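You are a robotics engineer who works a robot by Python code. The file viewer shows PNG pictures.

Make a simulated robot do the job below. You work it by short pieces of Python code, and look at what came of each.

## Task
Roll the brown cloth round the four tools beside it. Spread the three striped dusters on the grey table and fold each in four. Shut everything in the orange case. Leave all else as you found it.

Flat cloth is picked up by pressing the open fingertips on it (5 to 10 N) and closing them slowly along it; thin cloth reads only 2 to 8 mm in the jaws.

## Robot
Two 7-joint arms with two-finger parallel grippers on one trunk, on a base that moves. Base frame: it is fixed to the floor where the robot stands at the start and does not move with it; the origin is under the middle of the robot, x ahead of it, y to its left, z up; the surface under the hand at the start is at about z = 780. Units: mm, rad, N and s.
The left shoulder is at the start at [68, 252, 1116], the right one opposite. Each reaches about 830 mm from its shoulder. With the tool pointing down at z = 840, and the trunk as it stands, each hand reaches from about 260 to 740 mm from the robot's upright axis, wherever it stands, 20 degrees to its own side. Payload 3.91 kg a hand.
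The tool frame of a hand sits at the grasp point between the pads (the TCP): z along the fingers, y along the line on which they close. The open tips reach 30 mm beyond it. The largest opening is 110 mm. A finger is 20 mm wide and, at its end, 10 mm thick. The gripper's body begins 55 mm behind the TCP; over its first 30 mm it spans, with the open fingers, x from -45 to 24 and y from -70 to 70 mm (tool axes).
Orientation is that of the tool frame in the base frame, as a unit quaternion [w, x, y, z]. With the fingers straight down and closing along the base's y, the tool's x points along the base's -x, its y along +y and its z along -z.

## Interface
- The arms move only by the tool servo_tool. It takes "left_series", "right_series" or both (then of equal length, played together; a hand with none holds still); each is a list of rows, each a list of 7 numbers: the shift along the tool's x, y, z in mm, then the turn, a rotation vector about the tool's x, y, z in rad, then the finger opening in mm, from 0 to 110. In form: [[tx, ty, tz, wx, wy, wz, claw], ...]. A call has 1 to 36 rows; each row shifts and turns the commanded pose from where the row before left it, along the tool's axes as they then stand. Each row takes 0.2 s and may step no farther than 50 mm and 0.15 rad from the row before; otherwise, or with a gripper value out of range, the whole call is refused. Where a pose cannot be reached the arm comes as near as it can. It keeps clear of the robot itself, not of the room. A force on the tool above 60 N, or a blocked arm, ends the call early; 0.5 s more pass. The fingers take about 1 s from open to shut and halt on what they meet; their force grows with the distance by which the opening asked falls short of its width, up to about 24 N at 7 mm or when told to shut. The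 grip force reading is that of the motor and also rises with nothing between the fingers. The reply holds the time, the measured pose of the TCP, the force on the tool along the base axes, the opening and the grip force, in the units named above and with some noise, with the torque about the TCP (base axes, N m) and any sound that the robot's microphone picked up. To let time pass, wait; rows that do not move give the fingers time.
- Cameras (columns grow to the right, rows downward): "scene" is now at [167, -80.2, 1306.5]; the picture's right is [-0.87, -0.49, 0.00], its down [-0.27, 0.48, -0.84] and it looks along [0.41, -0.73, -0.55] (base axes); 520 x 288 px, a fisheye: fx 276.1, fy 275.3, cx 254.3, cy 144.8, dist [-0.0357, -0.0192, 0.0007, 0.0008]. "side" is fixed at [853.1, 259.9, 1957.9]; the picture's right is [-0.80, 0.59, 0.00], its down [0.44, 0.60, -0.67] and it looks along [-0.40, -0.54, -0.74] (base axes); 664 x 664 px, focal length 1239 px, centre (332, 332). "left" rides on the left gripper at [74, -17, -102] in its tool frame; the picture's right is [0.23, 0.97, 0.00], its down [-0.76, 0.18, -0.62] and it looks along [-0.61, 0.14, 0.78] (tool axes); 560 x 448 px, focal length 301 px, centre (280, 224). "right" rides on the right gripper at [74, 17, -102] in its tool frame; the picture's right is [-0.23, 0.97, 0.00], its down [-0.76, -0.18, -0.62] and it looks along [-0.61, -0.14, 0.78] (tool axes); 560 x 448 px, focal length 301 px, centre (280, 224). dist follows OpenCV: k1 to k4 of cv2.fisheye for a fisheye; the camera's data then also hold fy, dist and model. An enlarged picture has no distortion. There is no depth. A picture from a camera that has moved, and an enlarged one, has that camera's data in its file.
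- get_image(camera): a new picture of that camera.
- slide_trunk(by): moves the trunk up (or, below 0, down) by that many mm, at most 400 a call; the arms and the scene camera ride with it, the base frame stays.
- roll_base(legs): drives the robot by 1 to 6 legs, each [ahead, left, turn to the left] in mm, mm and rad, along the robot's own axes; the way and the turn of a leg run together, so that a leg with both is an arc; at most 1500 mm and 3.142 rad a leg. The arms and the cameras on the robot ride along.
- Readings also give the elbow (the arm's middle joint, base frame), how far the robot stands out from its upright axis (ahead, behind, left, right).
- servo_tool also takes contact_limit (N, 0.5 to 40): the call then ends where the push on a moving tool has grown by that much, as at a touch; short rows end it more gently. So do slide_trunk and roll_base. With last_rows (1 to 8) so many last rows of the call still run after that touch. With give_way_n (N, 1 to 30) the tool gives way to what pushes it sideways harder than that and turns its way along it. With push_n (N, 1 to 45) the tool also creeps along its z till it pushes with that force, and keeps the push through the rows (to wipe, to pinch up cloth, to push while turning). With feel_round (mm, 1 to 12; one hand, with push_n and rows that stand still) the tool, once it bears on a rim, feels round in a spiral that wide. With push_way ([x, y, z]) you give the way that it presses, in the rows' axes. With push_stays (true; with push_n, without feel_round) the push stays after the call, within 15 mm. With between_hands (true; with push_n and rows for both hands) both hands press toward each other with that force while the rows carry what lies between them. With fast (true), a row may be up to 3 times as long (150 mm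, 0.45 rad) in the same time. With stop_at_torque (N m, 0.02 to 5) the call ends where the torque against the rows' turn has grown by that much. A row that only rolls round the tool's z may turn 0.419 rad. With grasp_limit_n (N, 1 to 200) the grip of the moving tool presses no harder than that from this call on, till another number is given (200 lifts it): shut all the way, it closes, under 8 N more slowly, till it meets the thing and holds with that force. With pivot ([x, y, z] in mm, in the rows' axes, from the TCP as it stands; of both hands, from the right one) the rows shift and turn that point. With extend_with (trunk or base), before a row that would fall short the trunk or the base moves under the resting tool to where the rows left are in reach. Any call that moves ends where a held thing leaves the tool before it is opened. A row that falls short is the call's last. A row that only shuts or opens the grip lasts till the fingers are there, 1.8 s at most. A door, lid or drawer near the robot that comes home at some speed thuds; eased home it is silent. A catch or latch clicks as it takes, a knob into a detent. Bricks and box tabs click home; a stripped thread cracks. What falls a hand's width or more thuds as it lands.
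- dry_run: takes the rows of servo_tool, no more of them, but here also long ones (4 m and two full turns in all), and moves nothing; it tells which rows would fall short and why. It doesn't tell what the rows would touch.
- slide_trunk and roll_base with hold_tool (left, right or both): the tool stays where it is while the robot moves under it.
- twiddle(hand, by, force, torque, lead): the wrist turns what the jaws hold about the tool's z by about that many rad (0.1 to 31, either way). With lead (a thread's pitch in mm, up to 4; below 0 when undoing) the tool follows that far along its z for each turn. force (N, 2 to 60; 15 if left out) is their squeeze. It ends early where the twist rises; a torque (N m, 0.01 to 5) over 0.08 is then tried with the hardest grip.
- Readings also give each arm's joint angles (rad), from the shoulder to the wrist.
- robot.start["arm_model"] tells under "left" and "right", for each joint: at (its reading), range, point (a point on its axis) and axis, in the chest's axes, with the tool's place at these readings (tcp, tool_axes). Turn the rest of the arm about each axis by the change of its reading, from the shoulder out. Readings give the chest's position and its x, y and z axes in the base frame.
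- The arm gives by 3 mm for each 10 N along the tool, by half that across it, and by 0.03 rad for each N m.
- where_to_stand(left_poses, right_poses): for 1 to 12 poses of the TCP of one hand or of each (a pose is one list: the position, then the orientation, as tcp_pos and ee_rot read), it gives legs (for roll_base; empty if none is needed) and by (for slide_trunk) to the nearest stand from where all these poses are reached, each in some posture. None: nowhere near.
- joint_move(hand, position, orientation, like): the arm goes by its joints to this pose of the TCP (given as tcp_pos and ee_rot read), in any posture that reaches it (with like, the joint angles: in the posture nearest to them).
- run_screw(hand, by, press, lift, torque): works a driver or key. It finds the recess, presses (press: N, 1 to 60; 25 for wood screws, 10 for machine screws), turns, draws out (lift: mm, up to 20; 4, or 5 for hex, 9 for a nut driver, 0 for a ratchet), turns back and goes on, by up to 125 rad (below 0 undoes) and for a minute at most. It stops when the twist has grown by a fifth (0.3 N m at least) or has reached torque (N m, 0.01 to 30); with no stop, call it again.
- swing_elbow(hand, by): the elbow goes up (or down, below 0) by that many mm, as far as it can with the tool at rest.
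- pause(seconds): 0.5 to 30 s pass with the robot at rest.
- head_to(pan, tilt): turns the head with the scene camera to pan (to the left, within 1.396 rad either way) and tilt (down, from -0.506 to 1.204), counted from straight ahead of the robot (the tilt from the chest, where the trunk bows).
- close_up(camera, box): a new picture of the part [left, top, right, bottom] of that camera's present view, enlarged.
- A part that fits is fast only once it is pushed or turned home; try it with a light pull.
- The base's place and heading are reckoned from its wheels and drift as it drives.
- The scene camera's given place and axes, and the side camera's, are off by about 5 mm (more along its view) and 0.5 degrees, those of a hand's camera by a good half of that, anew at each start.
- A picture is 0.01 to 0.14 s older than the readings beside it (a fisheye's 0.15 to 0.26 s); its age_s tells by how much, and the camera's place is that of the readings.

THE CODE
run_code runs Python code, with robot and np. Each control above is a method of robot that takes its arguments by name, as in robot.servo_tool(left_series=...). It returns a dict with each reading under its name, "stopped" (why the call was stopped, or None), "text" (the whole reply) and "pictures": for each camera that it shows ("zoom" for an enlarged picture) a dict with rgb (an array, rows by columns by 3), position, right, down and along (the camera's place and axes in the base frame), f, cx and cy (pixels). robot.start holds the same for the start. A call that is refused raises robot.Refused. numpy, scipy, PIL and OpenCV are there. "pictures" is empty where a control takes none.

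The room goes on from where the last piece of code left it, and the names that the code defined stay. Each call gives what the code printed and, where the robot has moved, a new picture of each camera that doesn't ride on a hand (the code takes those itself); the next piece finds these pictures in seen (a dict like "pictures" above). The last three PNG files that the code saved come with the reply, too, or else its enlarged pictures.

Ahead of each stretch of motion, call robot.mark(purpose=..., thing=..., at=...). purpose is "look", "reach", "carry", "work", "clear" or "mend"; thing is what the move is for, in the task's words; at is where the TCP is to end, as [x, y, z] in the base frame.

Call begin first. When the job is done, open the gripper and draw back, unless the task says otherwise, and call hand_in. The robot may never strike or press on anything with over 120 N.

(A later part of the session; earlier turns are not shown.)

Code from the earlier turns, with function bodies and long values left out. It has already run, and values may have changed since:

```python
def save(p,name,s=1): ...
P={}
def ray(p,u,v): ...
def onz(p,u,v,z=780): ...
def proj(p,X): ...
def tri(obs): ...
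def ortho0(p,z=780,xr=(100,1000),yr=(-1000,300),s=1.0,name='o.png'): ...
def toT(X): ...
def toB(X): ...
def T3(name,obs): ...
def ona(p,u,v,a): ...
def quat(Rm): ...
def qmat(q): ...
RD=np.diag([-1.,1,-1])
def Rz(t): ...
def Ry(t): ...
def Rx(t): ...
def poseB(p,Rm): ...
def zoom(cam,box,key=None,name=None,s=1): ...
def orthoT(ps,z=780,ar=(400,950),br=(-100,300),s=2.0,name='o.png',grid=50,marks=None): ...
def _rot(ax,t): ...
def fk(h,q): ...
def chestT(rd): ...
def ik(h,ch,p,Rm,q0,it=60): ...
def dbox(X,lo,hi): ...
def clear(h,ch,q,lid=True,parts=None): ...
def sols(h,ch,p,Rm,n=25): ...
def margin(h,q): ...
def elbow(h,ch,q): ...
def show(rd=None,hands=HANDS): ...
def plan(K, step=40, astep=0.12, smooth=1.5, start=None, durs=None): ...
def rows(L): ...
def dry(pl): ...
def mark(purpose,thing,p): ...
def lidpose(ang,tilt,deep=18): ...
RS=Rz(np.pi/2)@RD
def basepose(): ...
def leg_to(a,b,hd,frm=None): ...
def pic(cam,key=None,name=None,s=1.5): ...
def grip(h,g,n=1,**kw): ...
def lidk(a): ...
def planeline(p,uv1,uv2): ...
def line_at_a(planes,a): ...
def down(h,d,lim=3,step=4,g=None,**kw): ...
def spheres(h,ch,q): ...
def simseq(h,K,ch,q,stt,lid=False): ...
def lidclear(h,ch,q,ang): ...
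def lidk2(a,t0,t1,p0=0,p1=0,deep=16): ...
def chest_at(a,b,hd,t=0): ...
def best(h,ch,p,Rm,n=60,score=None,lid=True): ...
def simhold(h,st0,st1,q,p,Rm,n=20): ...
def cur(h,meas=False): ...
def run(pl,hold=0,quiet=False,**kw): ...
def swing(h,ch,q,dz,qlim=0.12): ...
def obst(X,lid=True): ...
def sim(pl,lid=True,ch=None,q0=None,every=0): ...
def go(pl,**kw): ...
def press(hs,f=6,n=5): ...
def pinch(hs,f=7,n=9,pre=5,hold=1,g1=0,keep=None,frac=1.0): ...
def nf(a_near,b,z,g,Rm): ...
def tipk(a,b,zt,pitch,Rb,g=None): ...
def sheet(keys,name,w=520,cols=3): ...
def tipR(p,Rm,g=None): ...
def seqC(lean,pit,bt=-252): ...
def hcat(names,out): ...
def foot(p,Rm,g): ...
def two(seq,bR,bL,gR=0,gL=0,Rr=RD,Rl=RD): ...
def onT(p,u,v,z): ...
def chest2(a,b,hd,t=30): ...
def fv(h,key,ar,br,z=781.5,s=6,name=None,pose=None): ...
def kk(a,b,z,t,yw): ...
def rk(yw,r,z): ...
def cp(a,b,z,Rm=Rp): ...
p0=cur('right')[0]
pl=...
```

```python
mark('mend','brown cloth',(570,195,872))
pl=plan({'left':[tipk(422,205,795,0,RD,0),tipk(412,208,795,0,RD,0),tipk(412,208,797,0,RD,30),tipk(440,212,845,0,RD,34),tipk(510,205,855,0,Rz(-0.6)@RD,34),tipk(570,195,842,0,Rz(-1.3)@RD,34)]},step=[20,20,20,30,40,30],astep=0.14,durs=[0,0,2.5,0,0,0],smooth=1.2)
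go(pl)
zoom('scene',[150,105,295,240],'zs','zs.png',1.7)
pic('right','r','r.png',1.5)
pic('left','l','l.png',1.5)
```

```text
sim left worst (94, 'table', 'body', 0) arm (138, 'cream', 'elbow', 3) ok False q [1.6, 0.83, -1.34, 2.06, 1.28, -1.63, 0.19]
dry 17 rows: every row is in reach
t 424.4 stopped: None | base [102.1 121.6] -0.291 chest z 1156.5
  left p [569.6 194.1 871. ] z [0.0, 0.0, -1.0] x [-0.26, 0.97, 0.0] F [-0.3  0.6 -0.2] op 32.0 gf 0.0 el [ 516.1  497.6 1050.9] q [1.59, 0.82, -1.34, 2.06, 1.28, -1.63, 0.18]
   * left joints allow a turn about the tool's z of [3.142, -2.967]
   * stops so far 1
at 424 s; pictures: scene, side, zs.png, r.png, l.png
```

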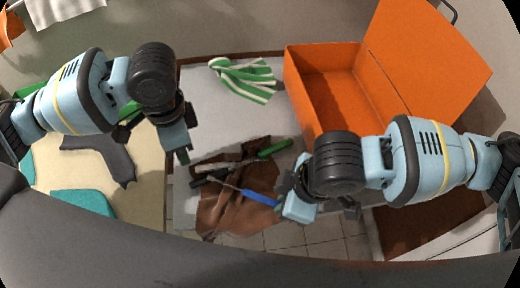

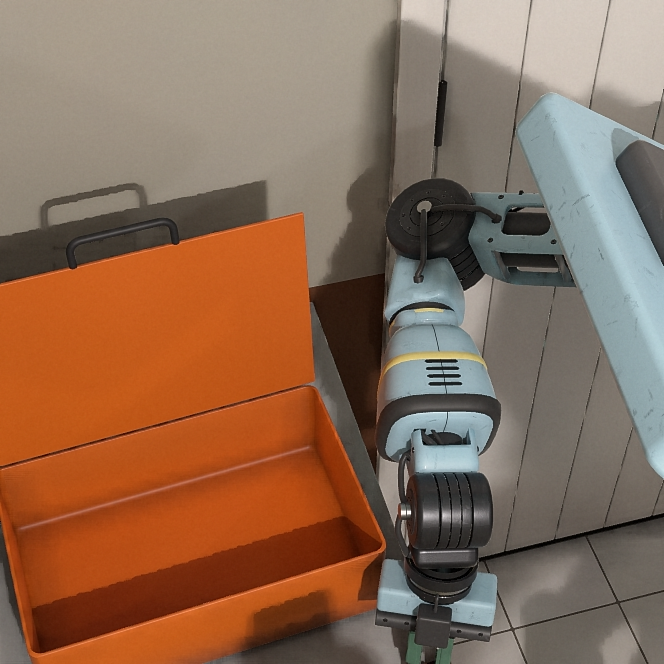

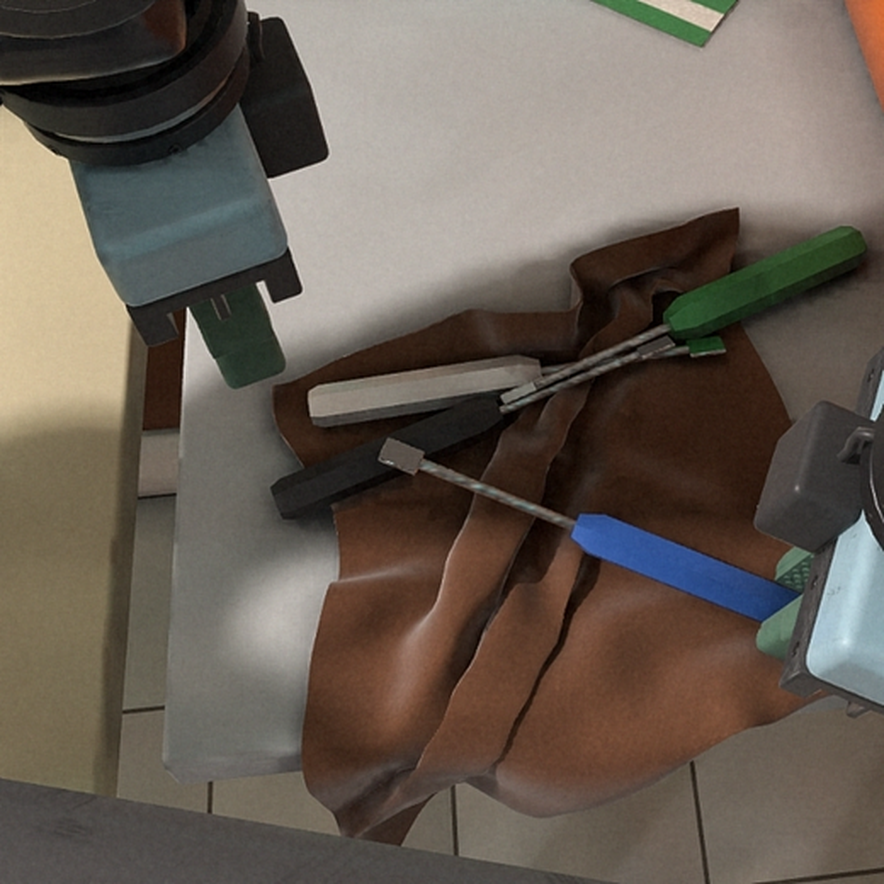

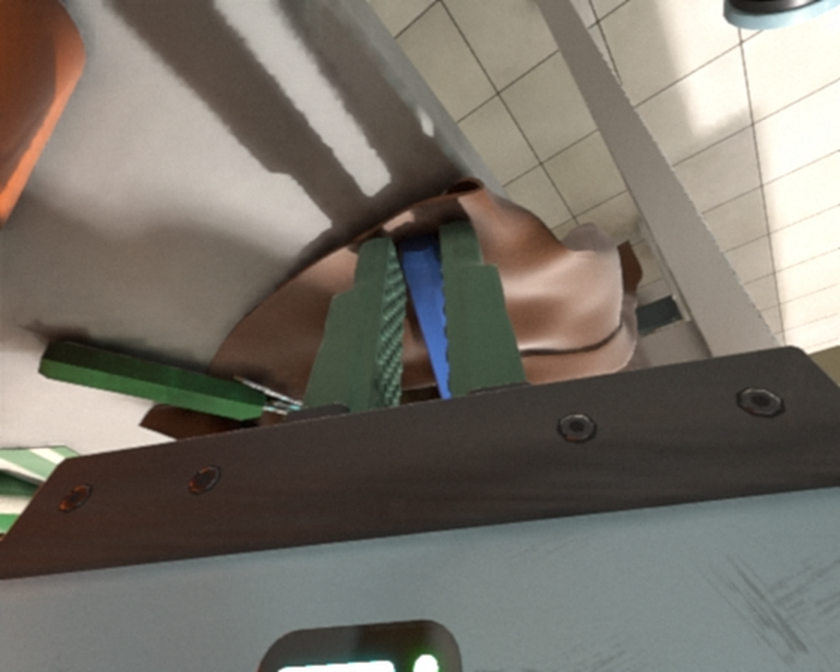

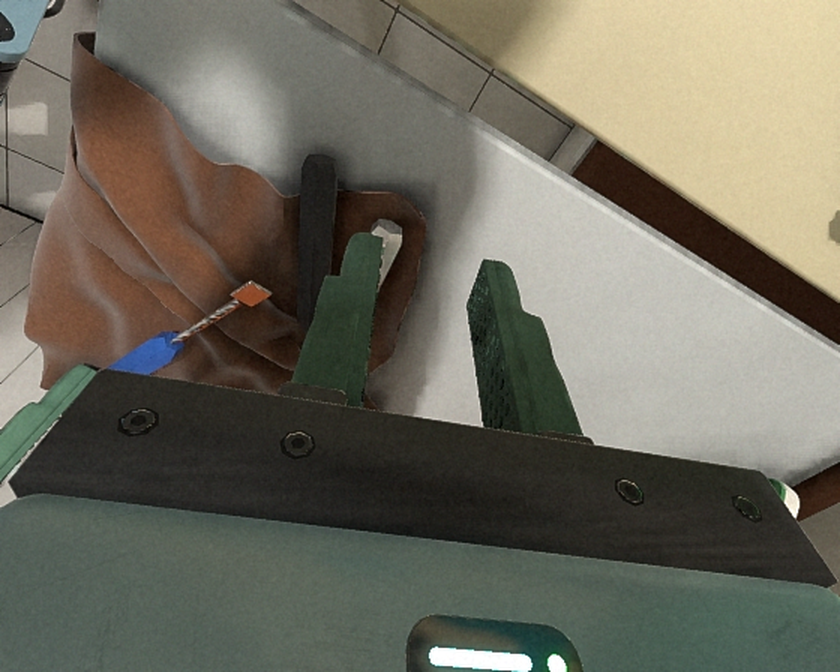

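```python
zoom('left',[180,85,330,205],'zl','zl.png',1.6)
zoom('scene',[180,150,225,190],'zs2','zs2.png',1.7)
fv('left','l',(500,620),(110,230),z=786,s=7,name='o.png');
```

```text
at 424 s; pictures: zl.png, zs2.png, o.png
```

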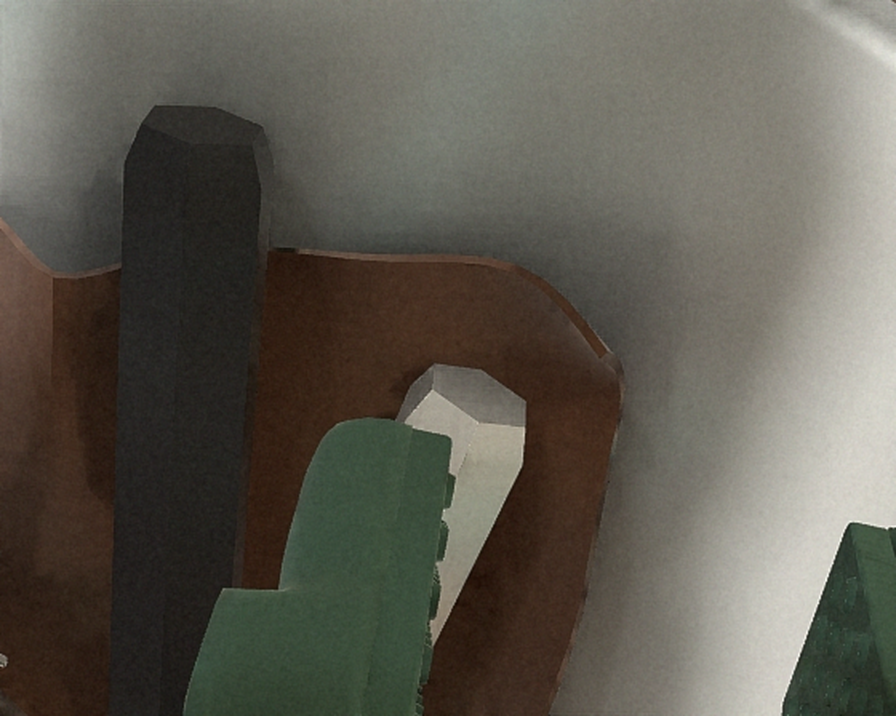

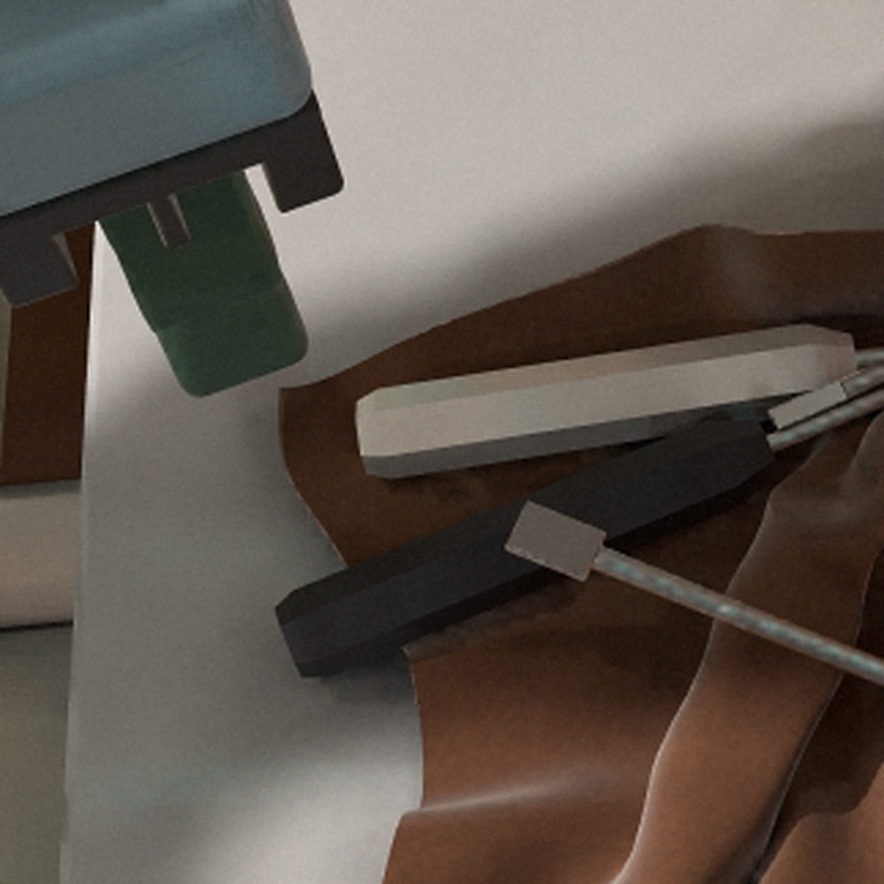

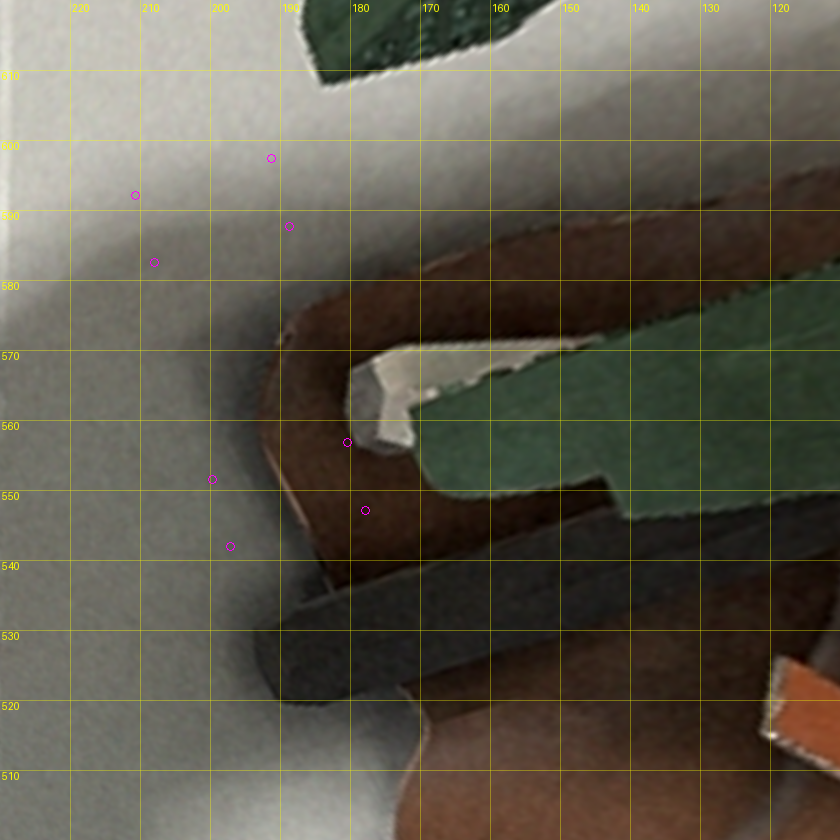

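```python
s_=P['zs2'];l_=P['zl']
T3('corner',[(s_,281/1.7,388/1.7),(l_,612/1.6,358/1.6)])
T3('white butt',[(s_,360/1.7,435/1.7),(l_,472/1.6,397/1.6)])
T3('black butt',[(s_,287/1.7,640/1.7),(l_,203/1.6,125/1.6)])
for z in (785,790,795,800): print(z,onT(l_,612/1.6,358/1.6,z),onT(l_,472/1.6,397/1.6,z))
```

```text
corner [573.1 189.3 786.4] [0.7 0.7]
white butt [562.6 176.2 783.7] [0. 0.]
black butt [525.2 189.5 782.1] [0.2 0.2]
785 [574.1 188.4 785. ] [562.4 176.9 785. ]
790 [573.  190.3 790. ] [561.6 179.1 790. ]
795 [571.9 192.2 795. ] [560.8 181.3 795. ]
800 [570.8 194.1 800. ] [560.1 183.5 800. ]
at 424 s; pictures: none, as the robot has not moved
```

```python
mark('mend','brown cloth',(563,191,810))
pl=plan({'left':[((568,192,835),Rz(-1.55)@RD,30),((568,191.5,813),Rz(-1.55)@RD,30)]},step=[16,9],smooth=1)
go(pl)
pinch(['left'],f=5,n=6,pre=3,keep=(-1,0,0),frac=0.5)
zoom('left',[200,100,380,244],'zl','zl.png',1.6)
zoom('scene',[170,140,235,195],'zs2','zs2.png',1.7)
```

```text
sim left worst (87, 'table', 'body', 6) arm (158, 'cream', 'fore', 6) ok True q [1.52, 0.8, -1.42, 2.0, 1.17, -1.52, -0.08]
dry 6 rows: every row is in reach
t 425.9 stopped: None | base [102.1 121.6] -0.291 chest z 1155.4
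  left p [567.6 191.6 813.5] z [0.0, 0.0, -1.0] x [-0.03, 1.0, 0.0] F [-0.9  0.1 -0.2] op 29.0 gf 0.1 el [ 511.9  494.1 1031.9] q [1.54, 0.8, -1.43, 2.0, 1.18, -1.52, -0.07]
   * left joints allow a turn about the tool's z of [2.967, -3.316]
   * stops so far 1
t 428.1 stopped: None | base [102.1 121.6] -0.291 chest z 1155.4
  left p [561.2 191.  809.6] z [0.01, 0.0, -1.0] x [-0.03, 1.0, 0.0] F [1.  0.6 6. ] op 1.6 gf 24.2 el [ 509.8  494.4 1029.1] q [1.52, 0.8, -1.44, 2.02, 1.16, -1.51, -0.05]
   * left joints allow a turn about the tool's z of [2.967, -3.316]
   * stops so far 1
at 428 s; pictures: scene, side, zl.png, zs2.png
```

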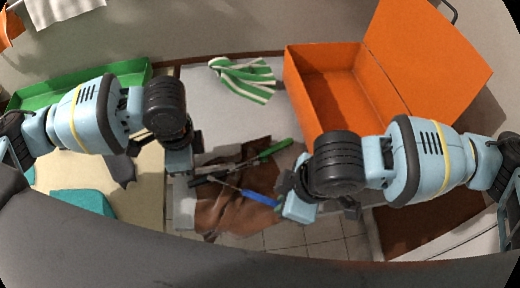

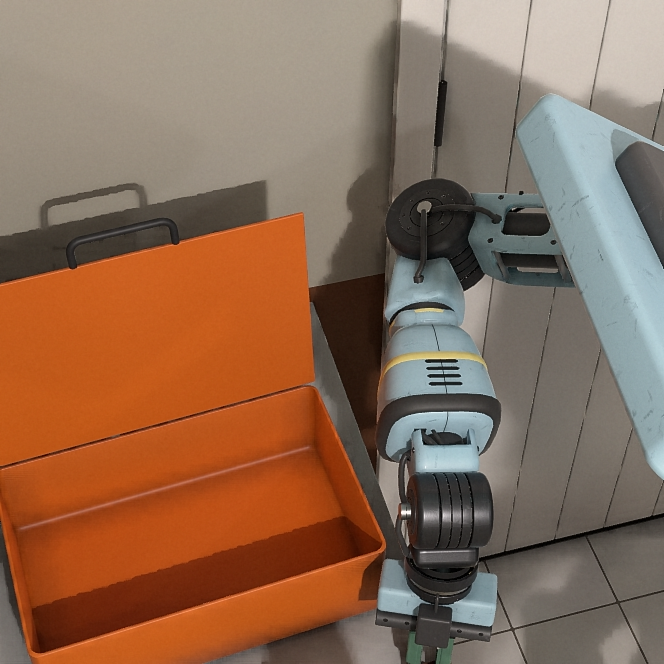

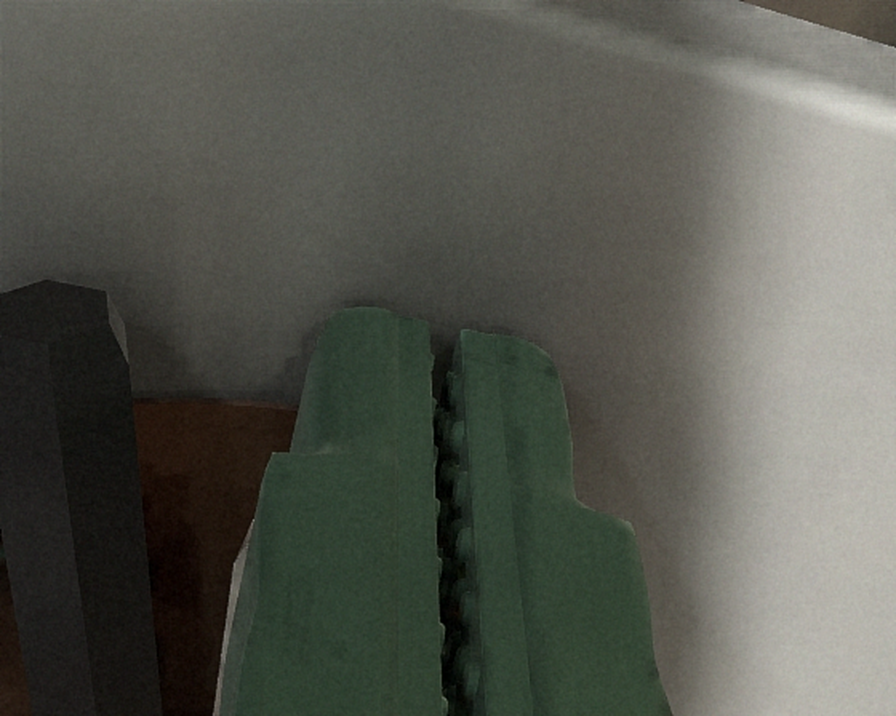

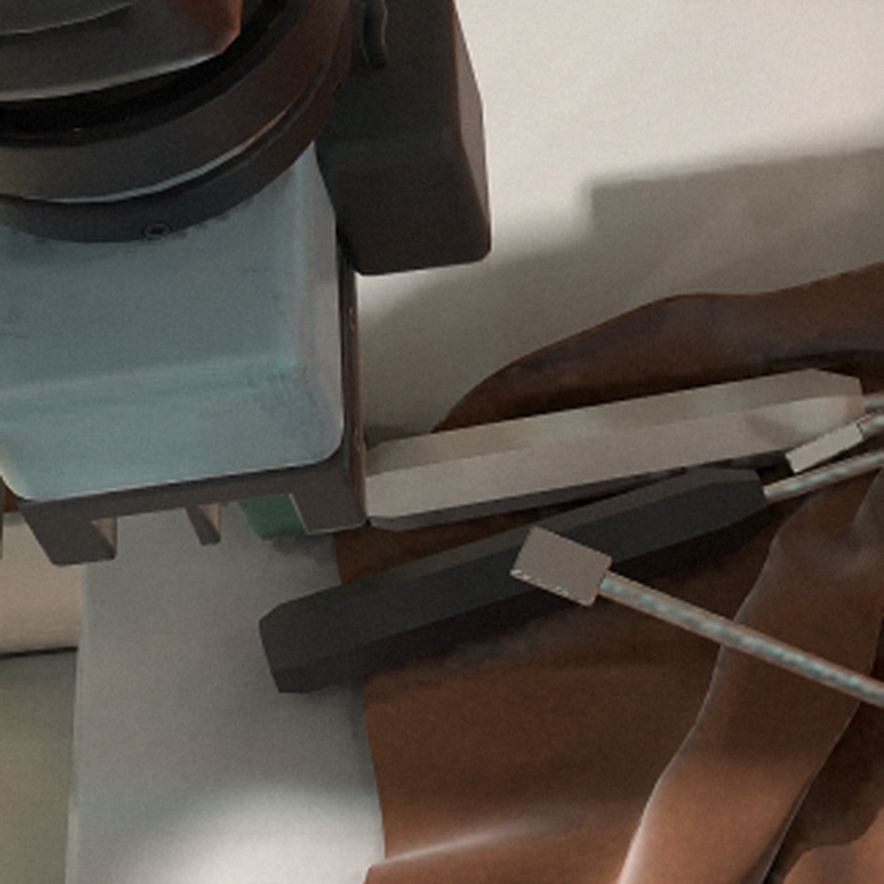

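```python
mark('mend','brown cloth',(640,203,817))
pl=plan({'left':[((566,193,817),None,0),((640,203,817),None,0)]},step=[8,14],smooth=1)
go(pl)
zoom('scene',[150,95,295,240],'zs','zs.png',1.7)
pic('left','l','l.png',1.5)
```

```text
sim left worst (81, 'table', 'body', 0) arm (154, 'cream', 'fore', 0) ok True q [1.58, 0.78, -1.4, 1.76, 1.23, -1.49, -0.28]
dry 8 rows: every row is in reach
t 430.3 stopped: None | base [102.1 121.6] -0.291 chest z 1155.4
  left p [639.4 203.5 816.9] z [0.0, 0.0, -1.0] x [-0.02, 1.0, 0.0] F [-0.9  0.2 -0.4] op 1.6 gf 23.9 el [ 518.8  484.6 1039. ] q [1.57, 0.78, -1.39, 1.76, 1.23, -1.5, -0.28]
   * left joints allow a turn about the tool's z of [2.793, -3.665]
   * stops so far 1
at 431 s; pictures: scene, side, zs.png, l.png
```

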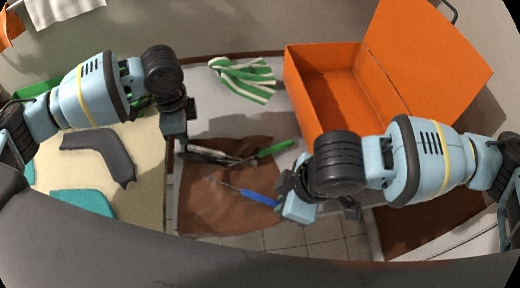

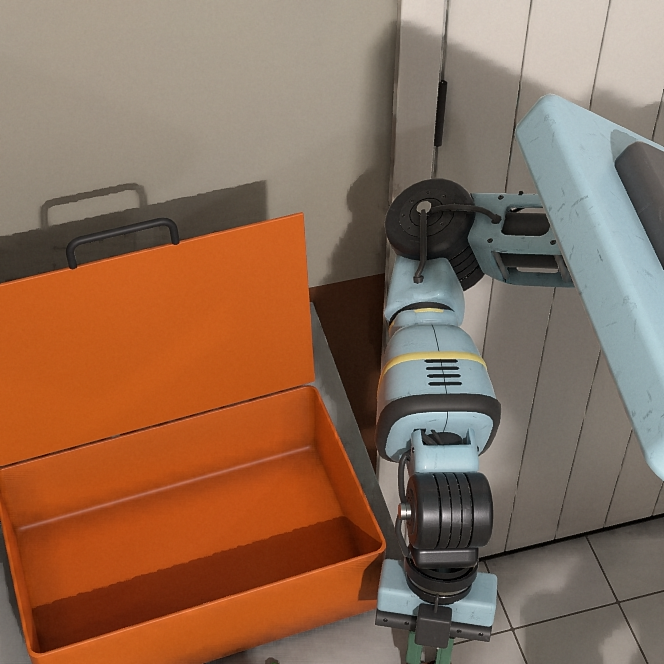

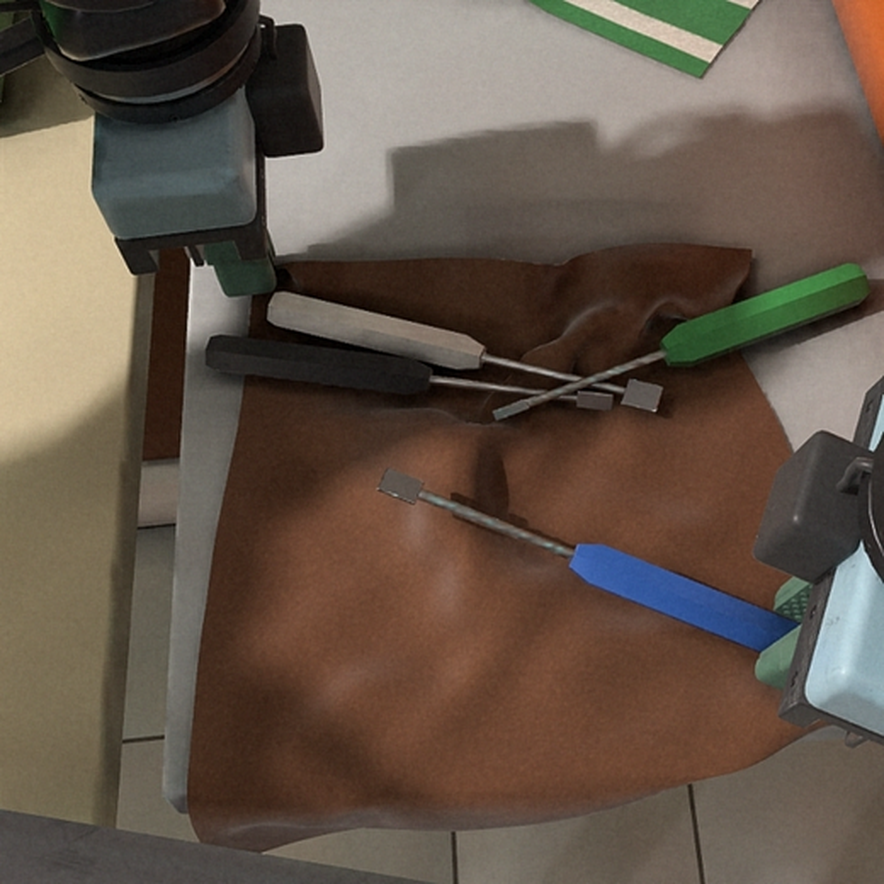

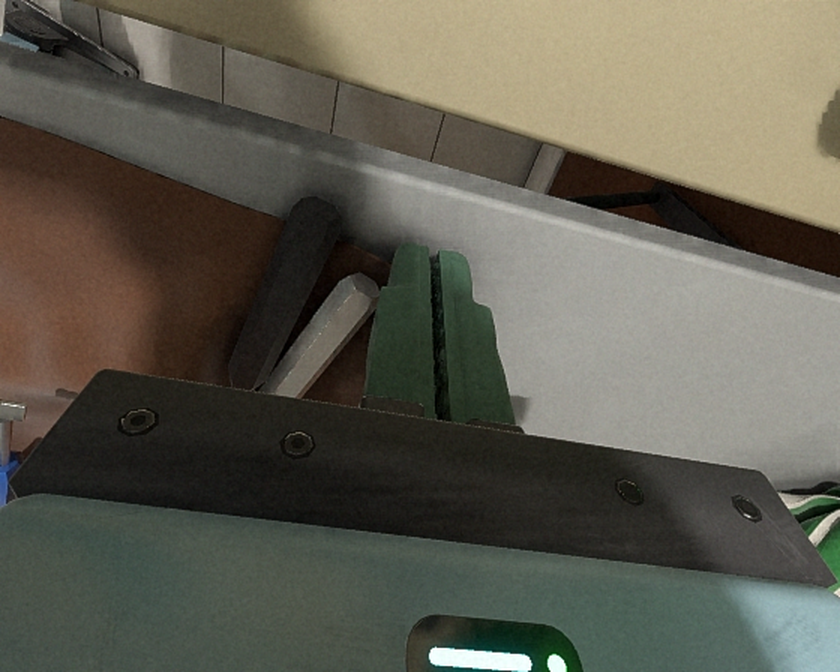

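```python
mark('mend','brown cloth',(720,205,817))
p0=cur('right')[0]
pl=plan({'left':[((700,206,817),None,0),((720,205,816),None,0)],'right':[(p0,None,0),(p0+[17,3,0],None,0)]},step=[14,8],smooth=1)
go(pl)
zoom('scene',[150,85,300,235],'zs','zs.png',1.7)
pic('right','r','r.png',1.5)
orthoT(P['zs'],z=783,ar=(400,780),br=(-80,250),s=2.7,name='o.png',grid=20);
```

```text
sim left worst (90, 'table', 'body', 6) arm (143, 'tray', 'fore', 8) ok True q [1.63, 0.66, -1.37, 1.41, 1.27, -1.48, -0.53]
 sim right worst (17, 'caseL', 'body', 0) arm (64, 'caseN', 'wrist', 8) ok True q [1.76, 0.44, -1.76, 2.01, 1.16, -1.11, 0.23]
dry 8 rows: every row is in reach
t 432.9 stopped: None | base [102.1 121.6] -0.291 chest z 1155.3
  left p [719.8 204.1 815. ] z [0.0, 0.0, -1.0] x [-0.02, 1.0, 0.0] F [-2.  -0.2 -0.8] op 1.6 gf 24.2 el [ 535.8  448.1 1045.2] q [1.63, 0.66, -1.38, 1.41, 1.27, -1.47, -0.52]
  right p [463.8   6.6 817.4] z [0.12, 0.27, -0.96] x [-0.41, -0.86, -0.3] F [-0.1  0.6  2.3] op 14.5 gf 23.6 el [ 341.9 -331.1 1058. ] q [1.75, 0.44, -1.76, 2.02, 1.15, -1.12, 0.23]
   * left joints allow a turn about the tool's z of [2.443, -4.014]
   * right joints allow a turn about the tool's z of [3.665, -3.665]
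   * stops so far 1
at 434 s; pictures: scene, side, zs.png, r.png, o.png
```

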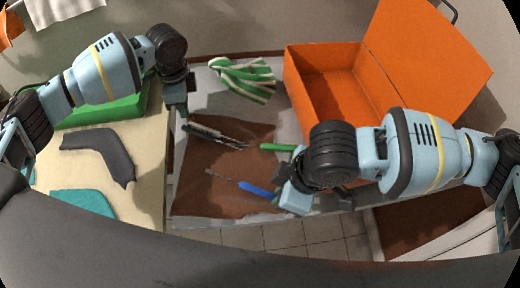

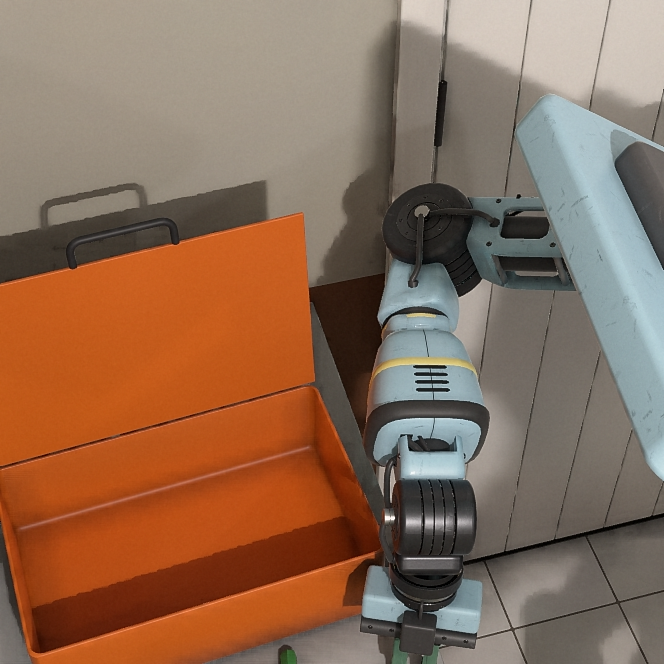

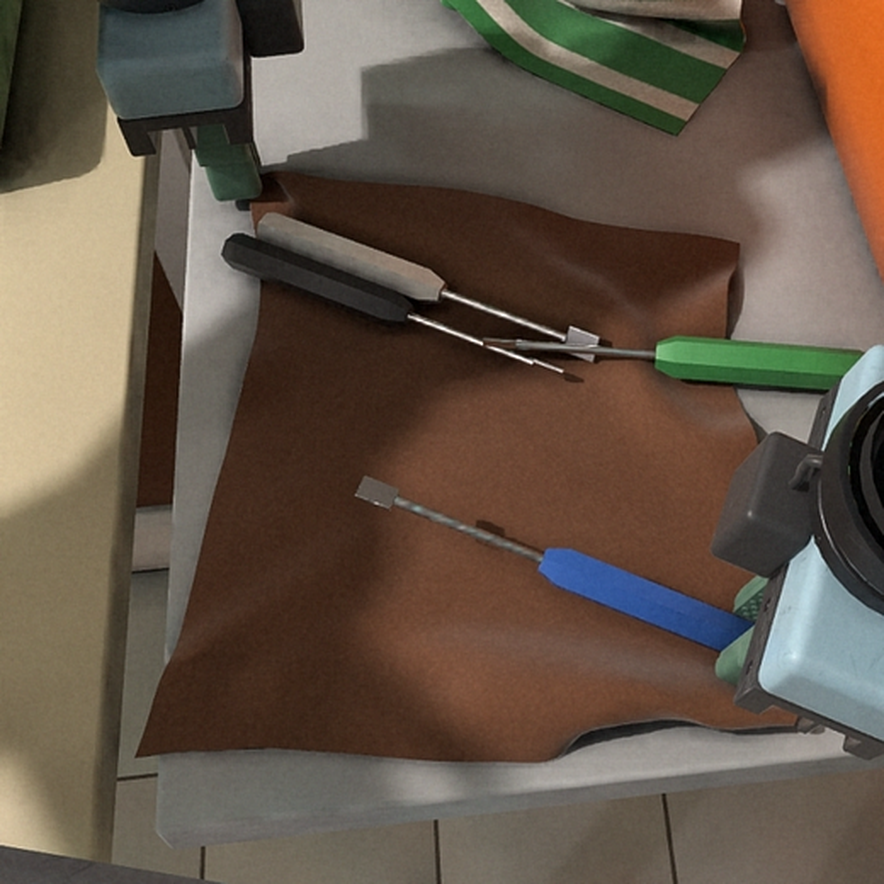

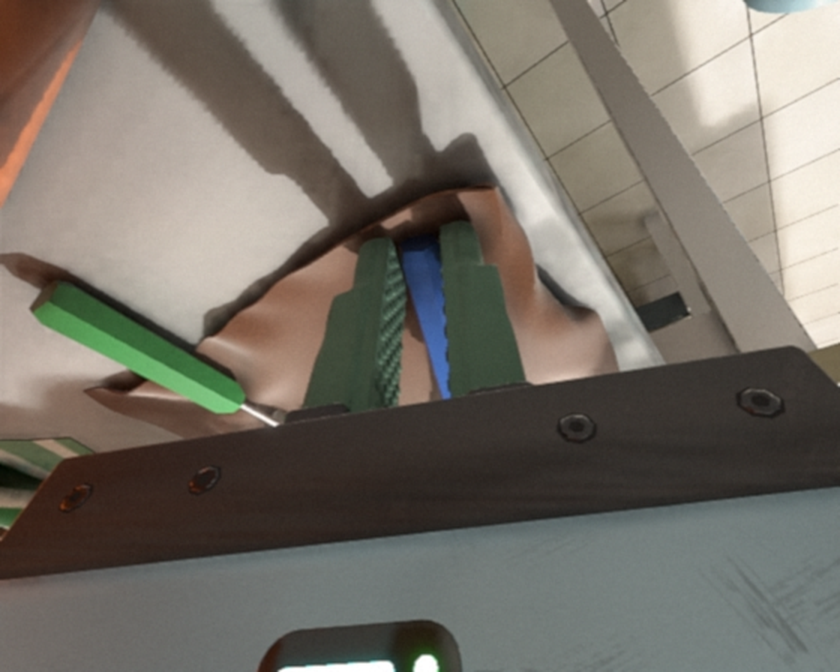

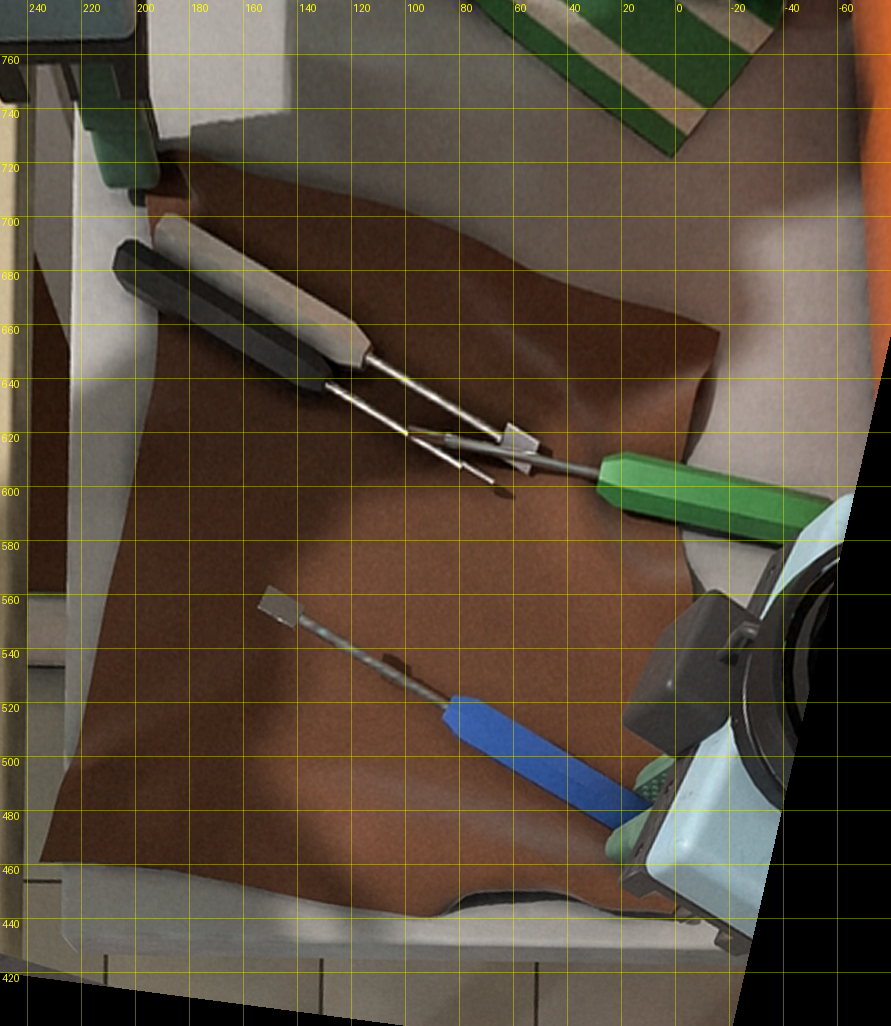

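```python
YC=-0.12
mark('carry','blue tool',(524,37,814))
Rb=Rz(YC)@Ry(0.06)@RS
pl=plan({'right':[((470,12,835),Rz(-0.4)@Rx(0.25)@RS,0),((510,32,842),Rz(-0.18)@Rx(0.05)@RS,0),((526,37,826),Rb,0),((526,37,818),Rb,0)]},step=[15,22,15,7],smooth=1)
go(pl)
down('right',7,lim=1.5,step=2)
pic('right','r','r.png',1.5)
zoom('scene',[150,85,300,235],'zs')
orthoT(P['zs'],z=786,ar=(400,780),br=(-80,250),s=2.7,name='o.png',grid=20);
```

```text
sim right worst (19, 'caseL', 'body', 0) arm (50, 'lid', 'elbow', 4) ok True q [1.85, 0.1, -1.79, 1.55, 1.46, -1.35, -0.27]
dry 8 rows: every row is in reach
t 435.6 stopped: None | base [102.1 121.6] -0.291 chest z 1155.3
  right p [526.6  36.5 818.4] z [-0.05, 0.01, -1.0] x [-0.12, -0.99, -0.0] F [-0.5 -0.5  1.1] op 14.3 gf 24.1 el [ 399.6 -232.3 1080.1] q [1.84, 0.1, -1.77, 1.55, 1.44, -1.36, -0.26]
   * right joints allow a turn about the tool's z of [3.316, -2.618]
   * stops so far 1
t 436.6 stopped: stopped in row 2 (right hand): the force on the tool changed by as much as was asked; the commanded pose now lies on the row's line, as far along as the tool got | base [102.1 121.6] -0.291 chest z 1155.2
  right p [526.6  36.6 818.2] z [-0.05, 0.01, -1.0] x [-0.12, -0.99, -0.0] F [-0.4 -0.3  0.3] op 14.3 gf 24.1 el [ 399.6 -232.3 1080.1] q [1.84, 0.1, -1.77, 1.55, 1.44, -1.36, -0.26]
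   * right joints allow a turn about the tool's z of [3.316, -2.618]
   * stops so far 1
   * stopped in row 2 (right hand) the force on the tool changed by as much as was asked; the commanded pose now lies on the row's line, as far along as the tool got
at 437 s; pictures: scene, side, r.png, o.png
```

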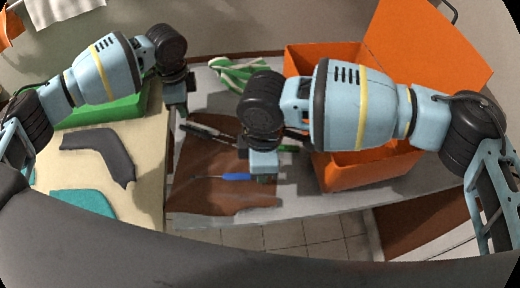

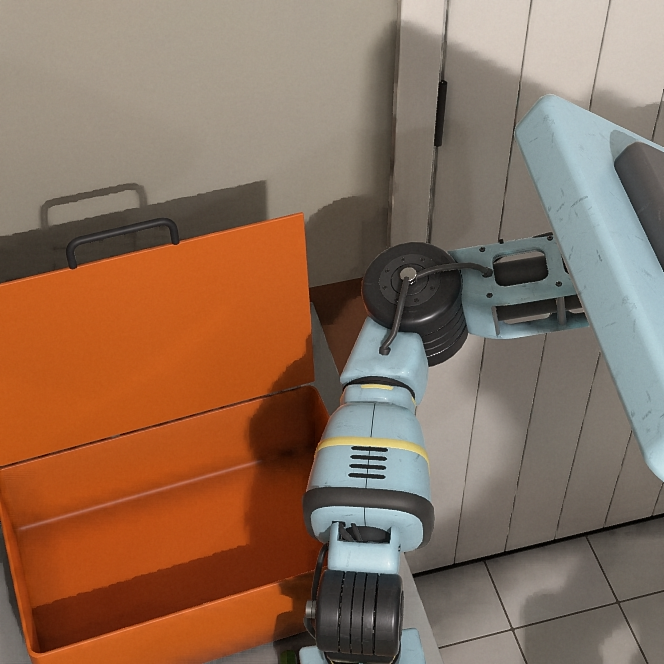

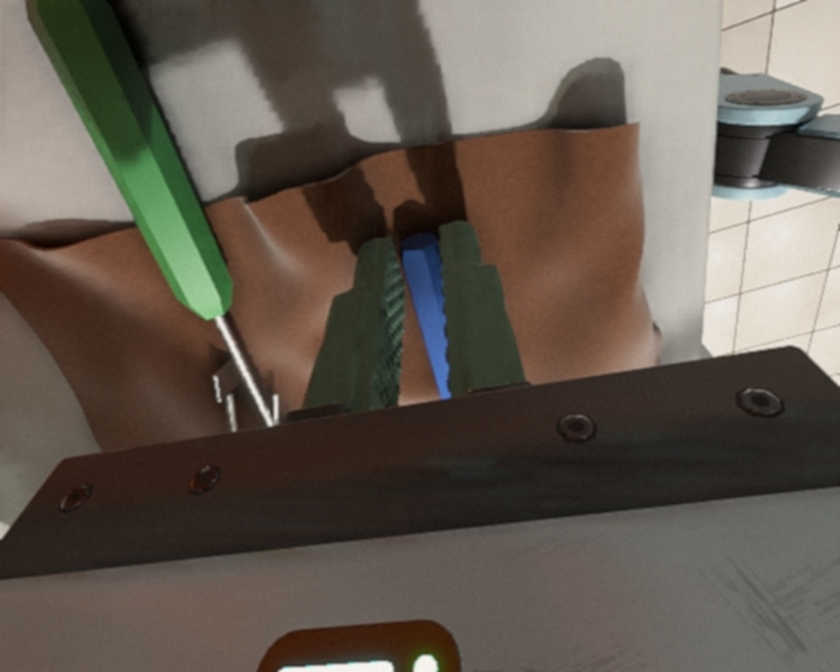

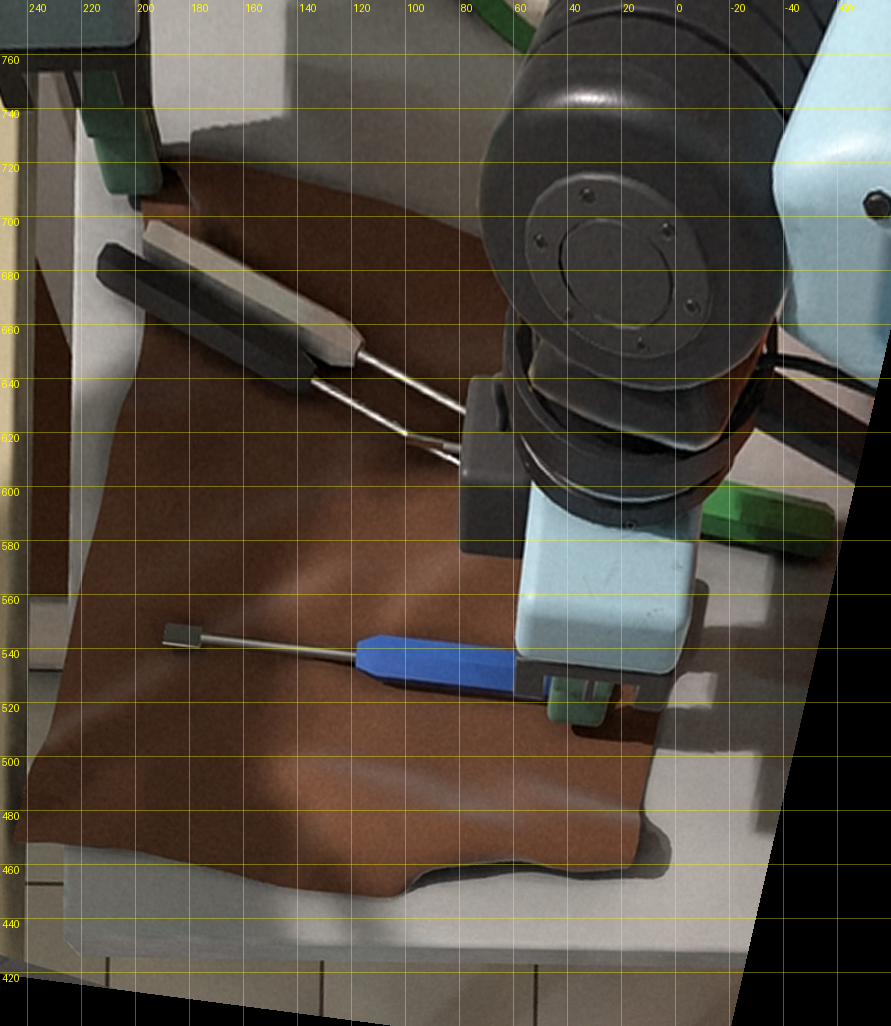

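```python
p0=cur('right')[0];pL=cur('left')[0]
mark('mend','brown cloth',p0+[12,-16,-1])
Rb2=Rz(-0.04)@Ry(0.06)@RS
pl=plan({'right':[(p0+[0,0,-0.9],None,0),(p0+[12,-16,-0.9],Rb2,0)],'left':[(pL,None,0),(pL+[-4,5,0],None,0)]},step=[3,6],smooth=1)
go(pl,hold=1)
pic('right','r','r.png',1.5)
zoom('scene',[150,85,300,235],'zs')
orthoT(P['zs'],z=786,ar=(400,780),br=(-80,250),s=2.7,name='o.png',grid=20);
fv('right','r',(430,680),(-80,120),z=789,s=4,name='o2.png');
```

```text
sim right worst (13, 'caseL', 'cam', 5) arm (62, 'lid', 'elbow', 4) ok True q [1.84, 0.12, -1.77, 1.51, 1.46, -1.37, -0.41]
 sim left worst (88, 'table', 'body', 5) arm (143, 'tray', 'fore', 0) ok True q [1.63, 0.68, -1.38, 1.43, 1.27, -1.47, -0.52]
dry 5 rows: every row is in reach
t 438.0 stopped: None | base [102.1 121.6] -0.291 chest z 1155.3
  right p [537.5  20.5 818. ] z [-0.06, 0.0, -1.0] x [-0.04, -1.0, -0.0] F [-0.6 -0.6  2.2] op 14.3 gf 23.9 el [ 397.5 -238.4 1080.9] q [1.84, 0.12, -1.77, 1.52, 1.46, -1.37, -0.4]
  left p [716.1 210.2 815.6] z [0.0, 0.0, -1.0] x [-0.02, 1.0, 0.0] F [-0.7  0.1 -0.4] op 1.6 gf 23.9 el [ 533.   455.  1045.2] q [1.62, 0.69, -1.38, 1.44, 1.27, -1.47, -0.52]
   * left joints allow a turn about the tool's z of [2.443, -4.014]
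   * right joints allow a turn about the tool's z of [3.491, -2.443]
   * stops so far 1
at 438 s; pictures: scene, side, r.png, o.png, o2.png
```

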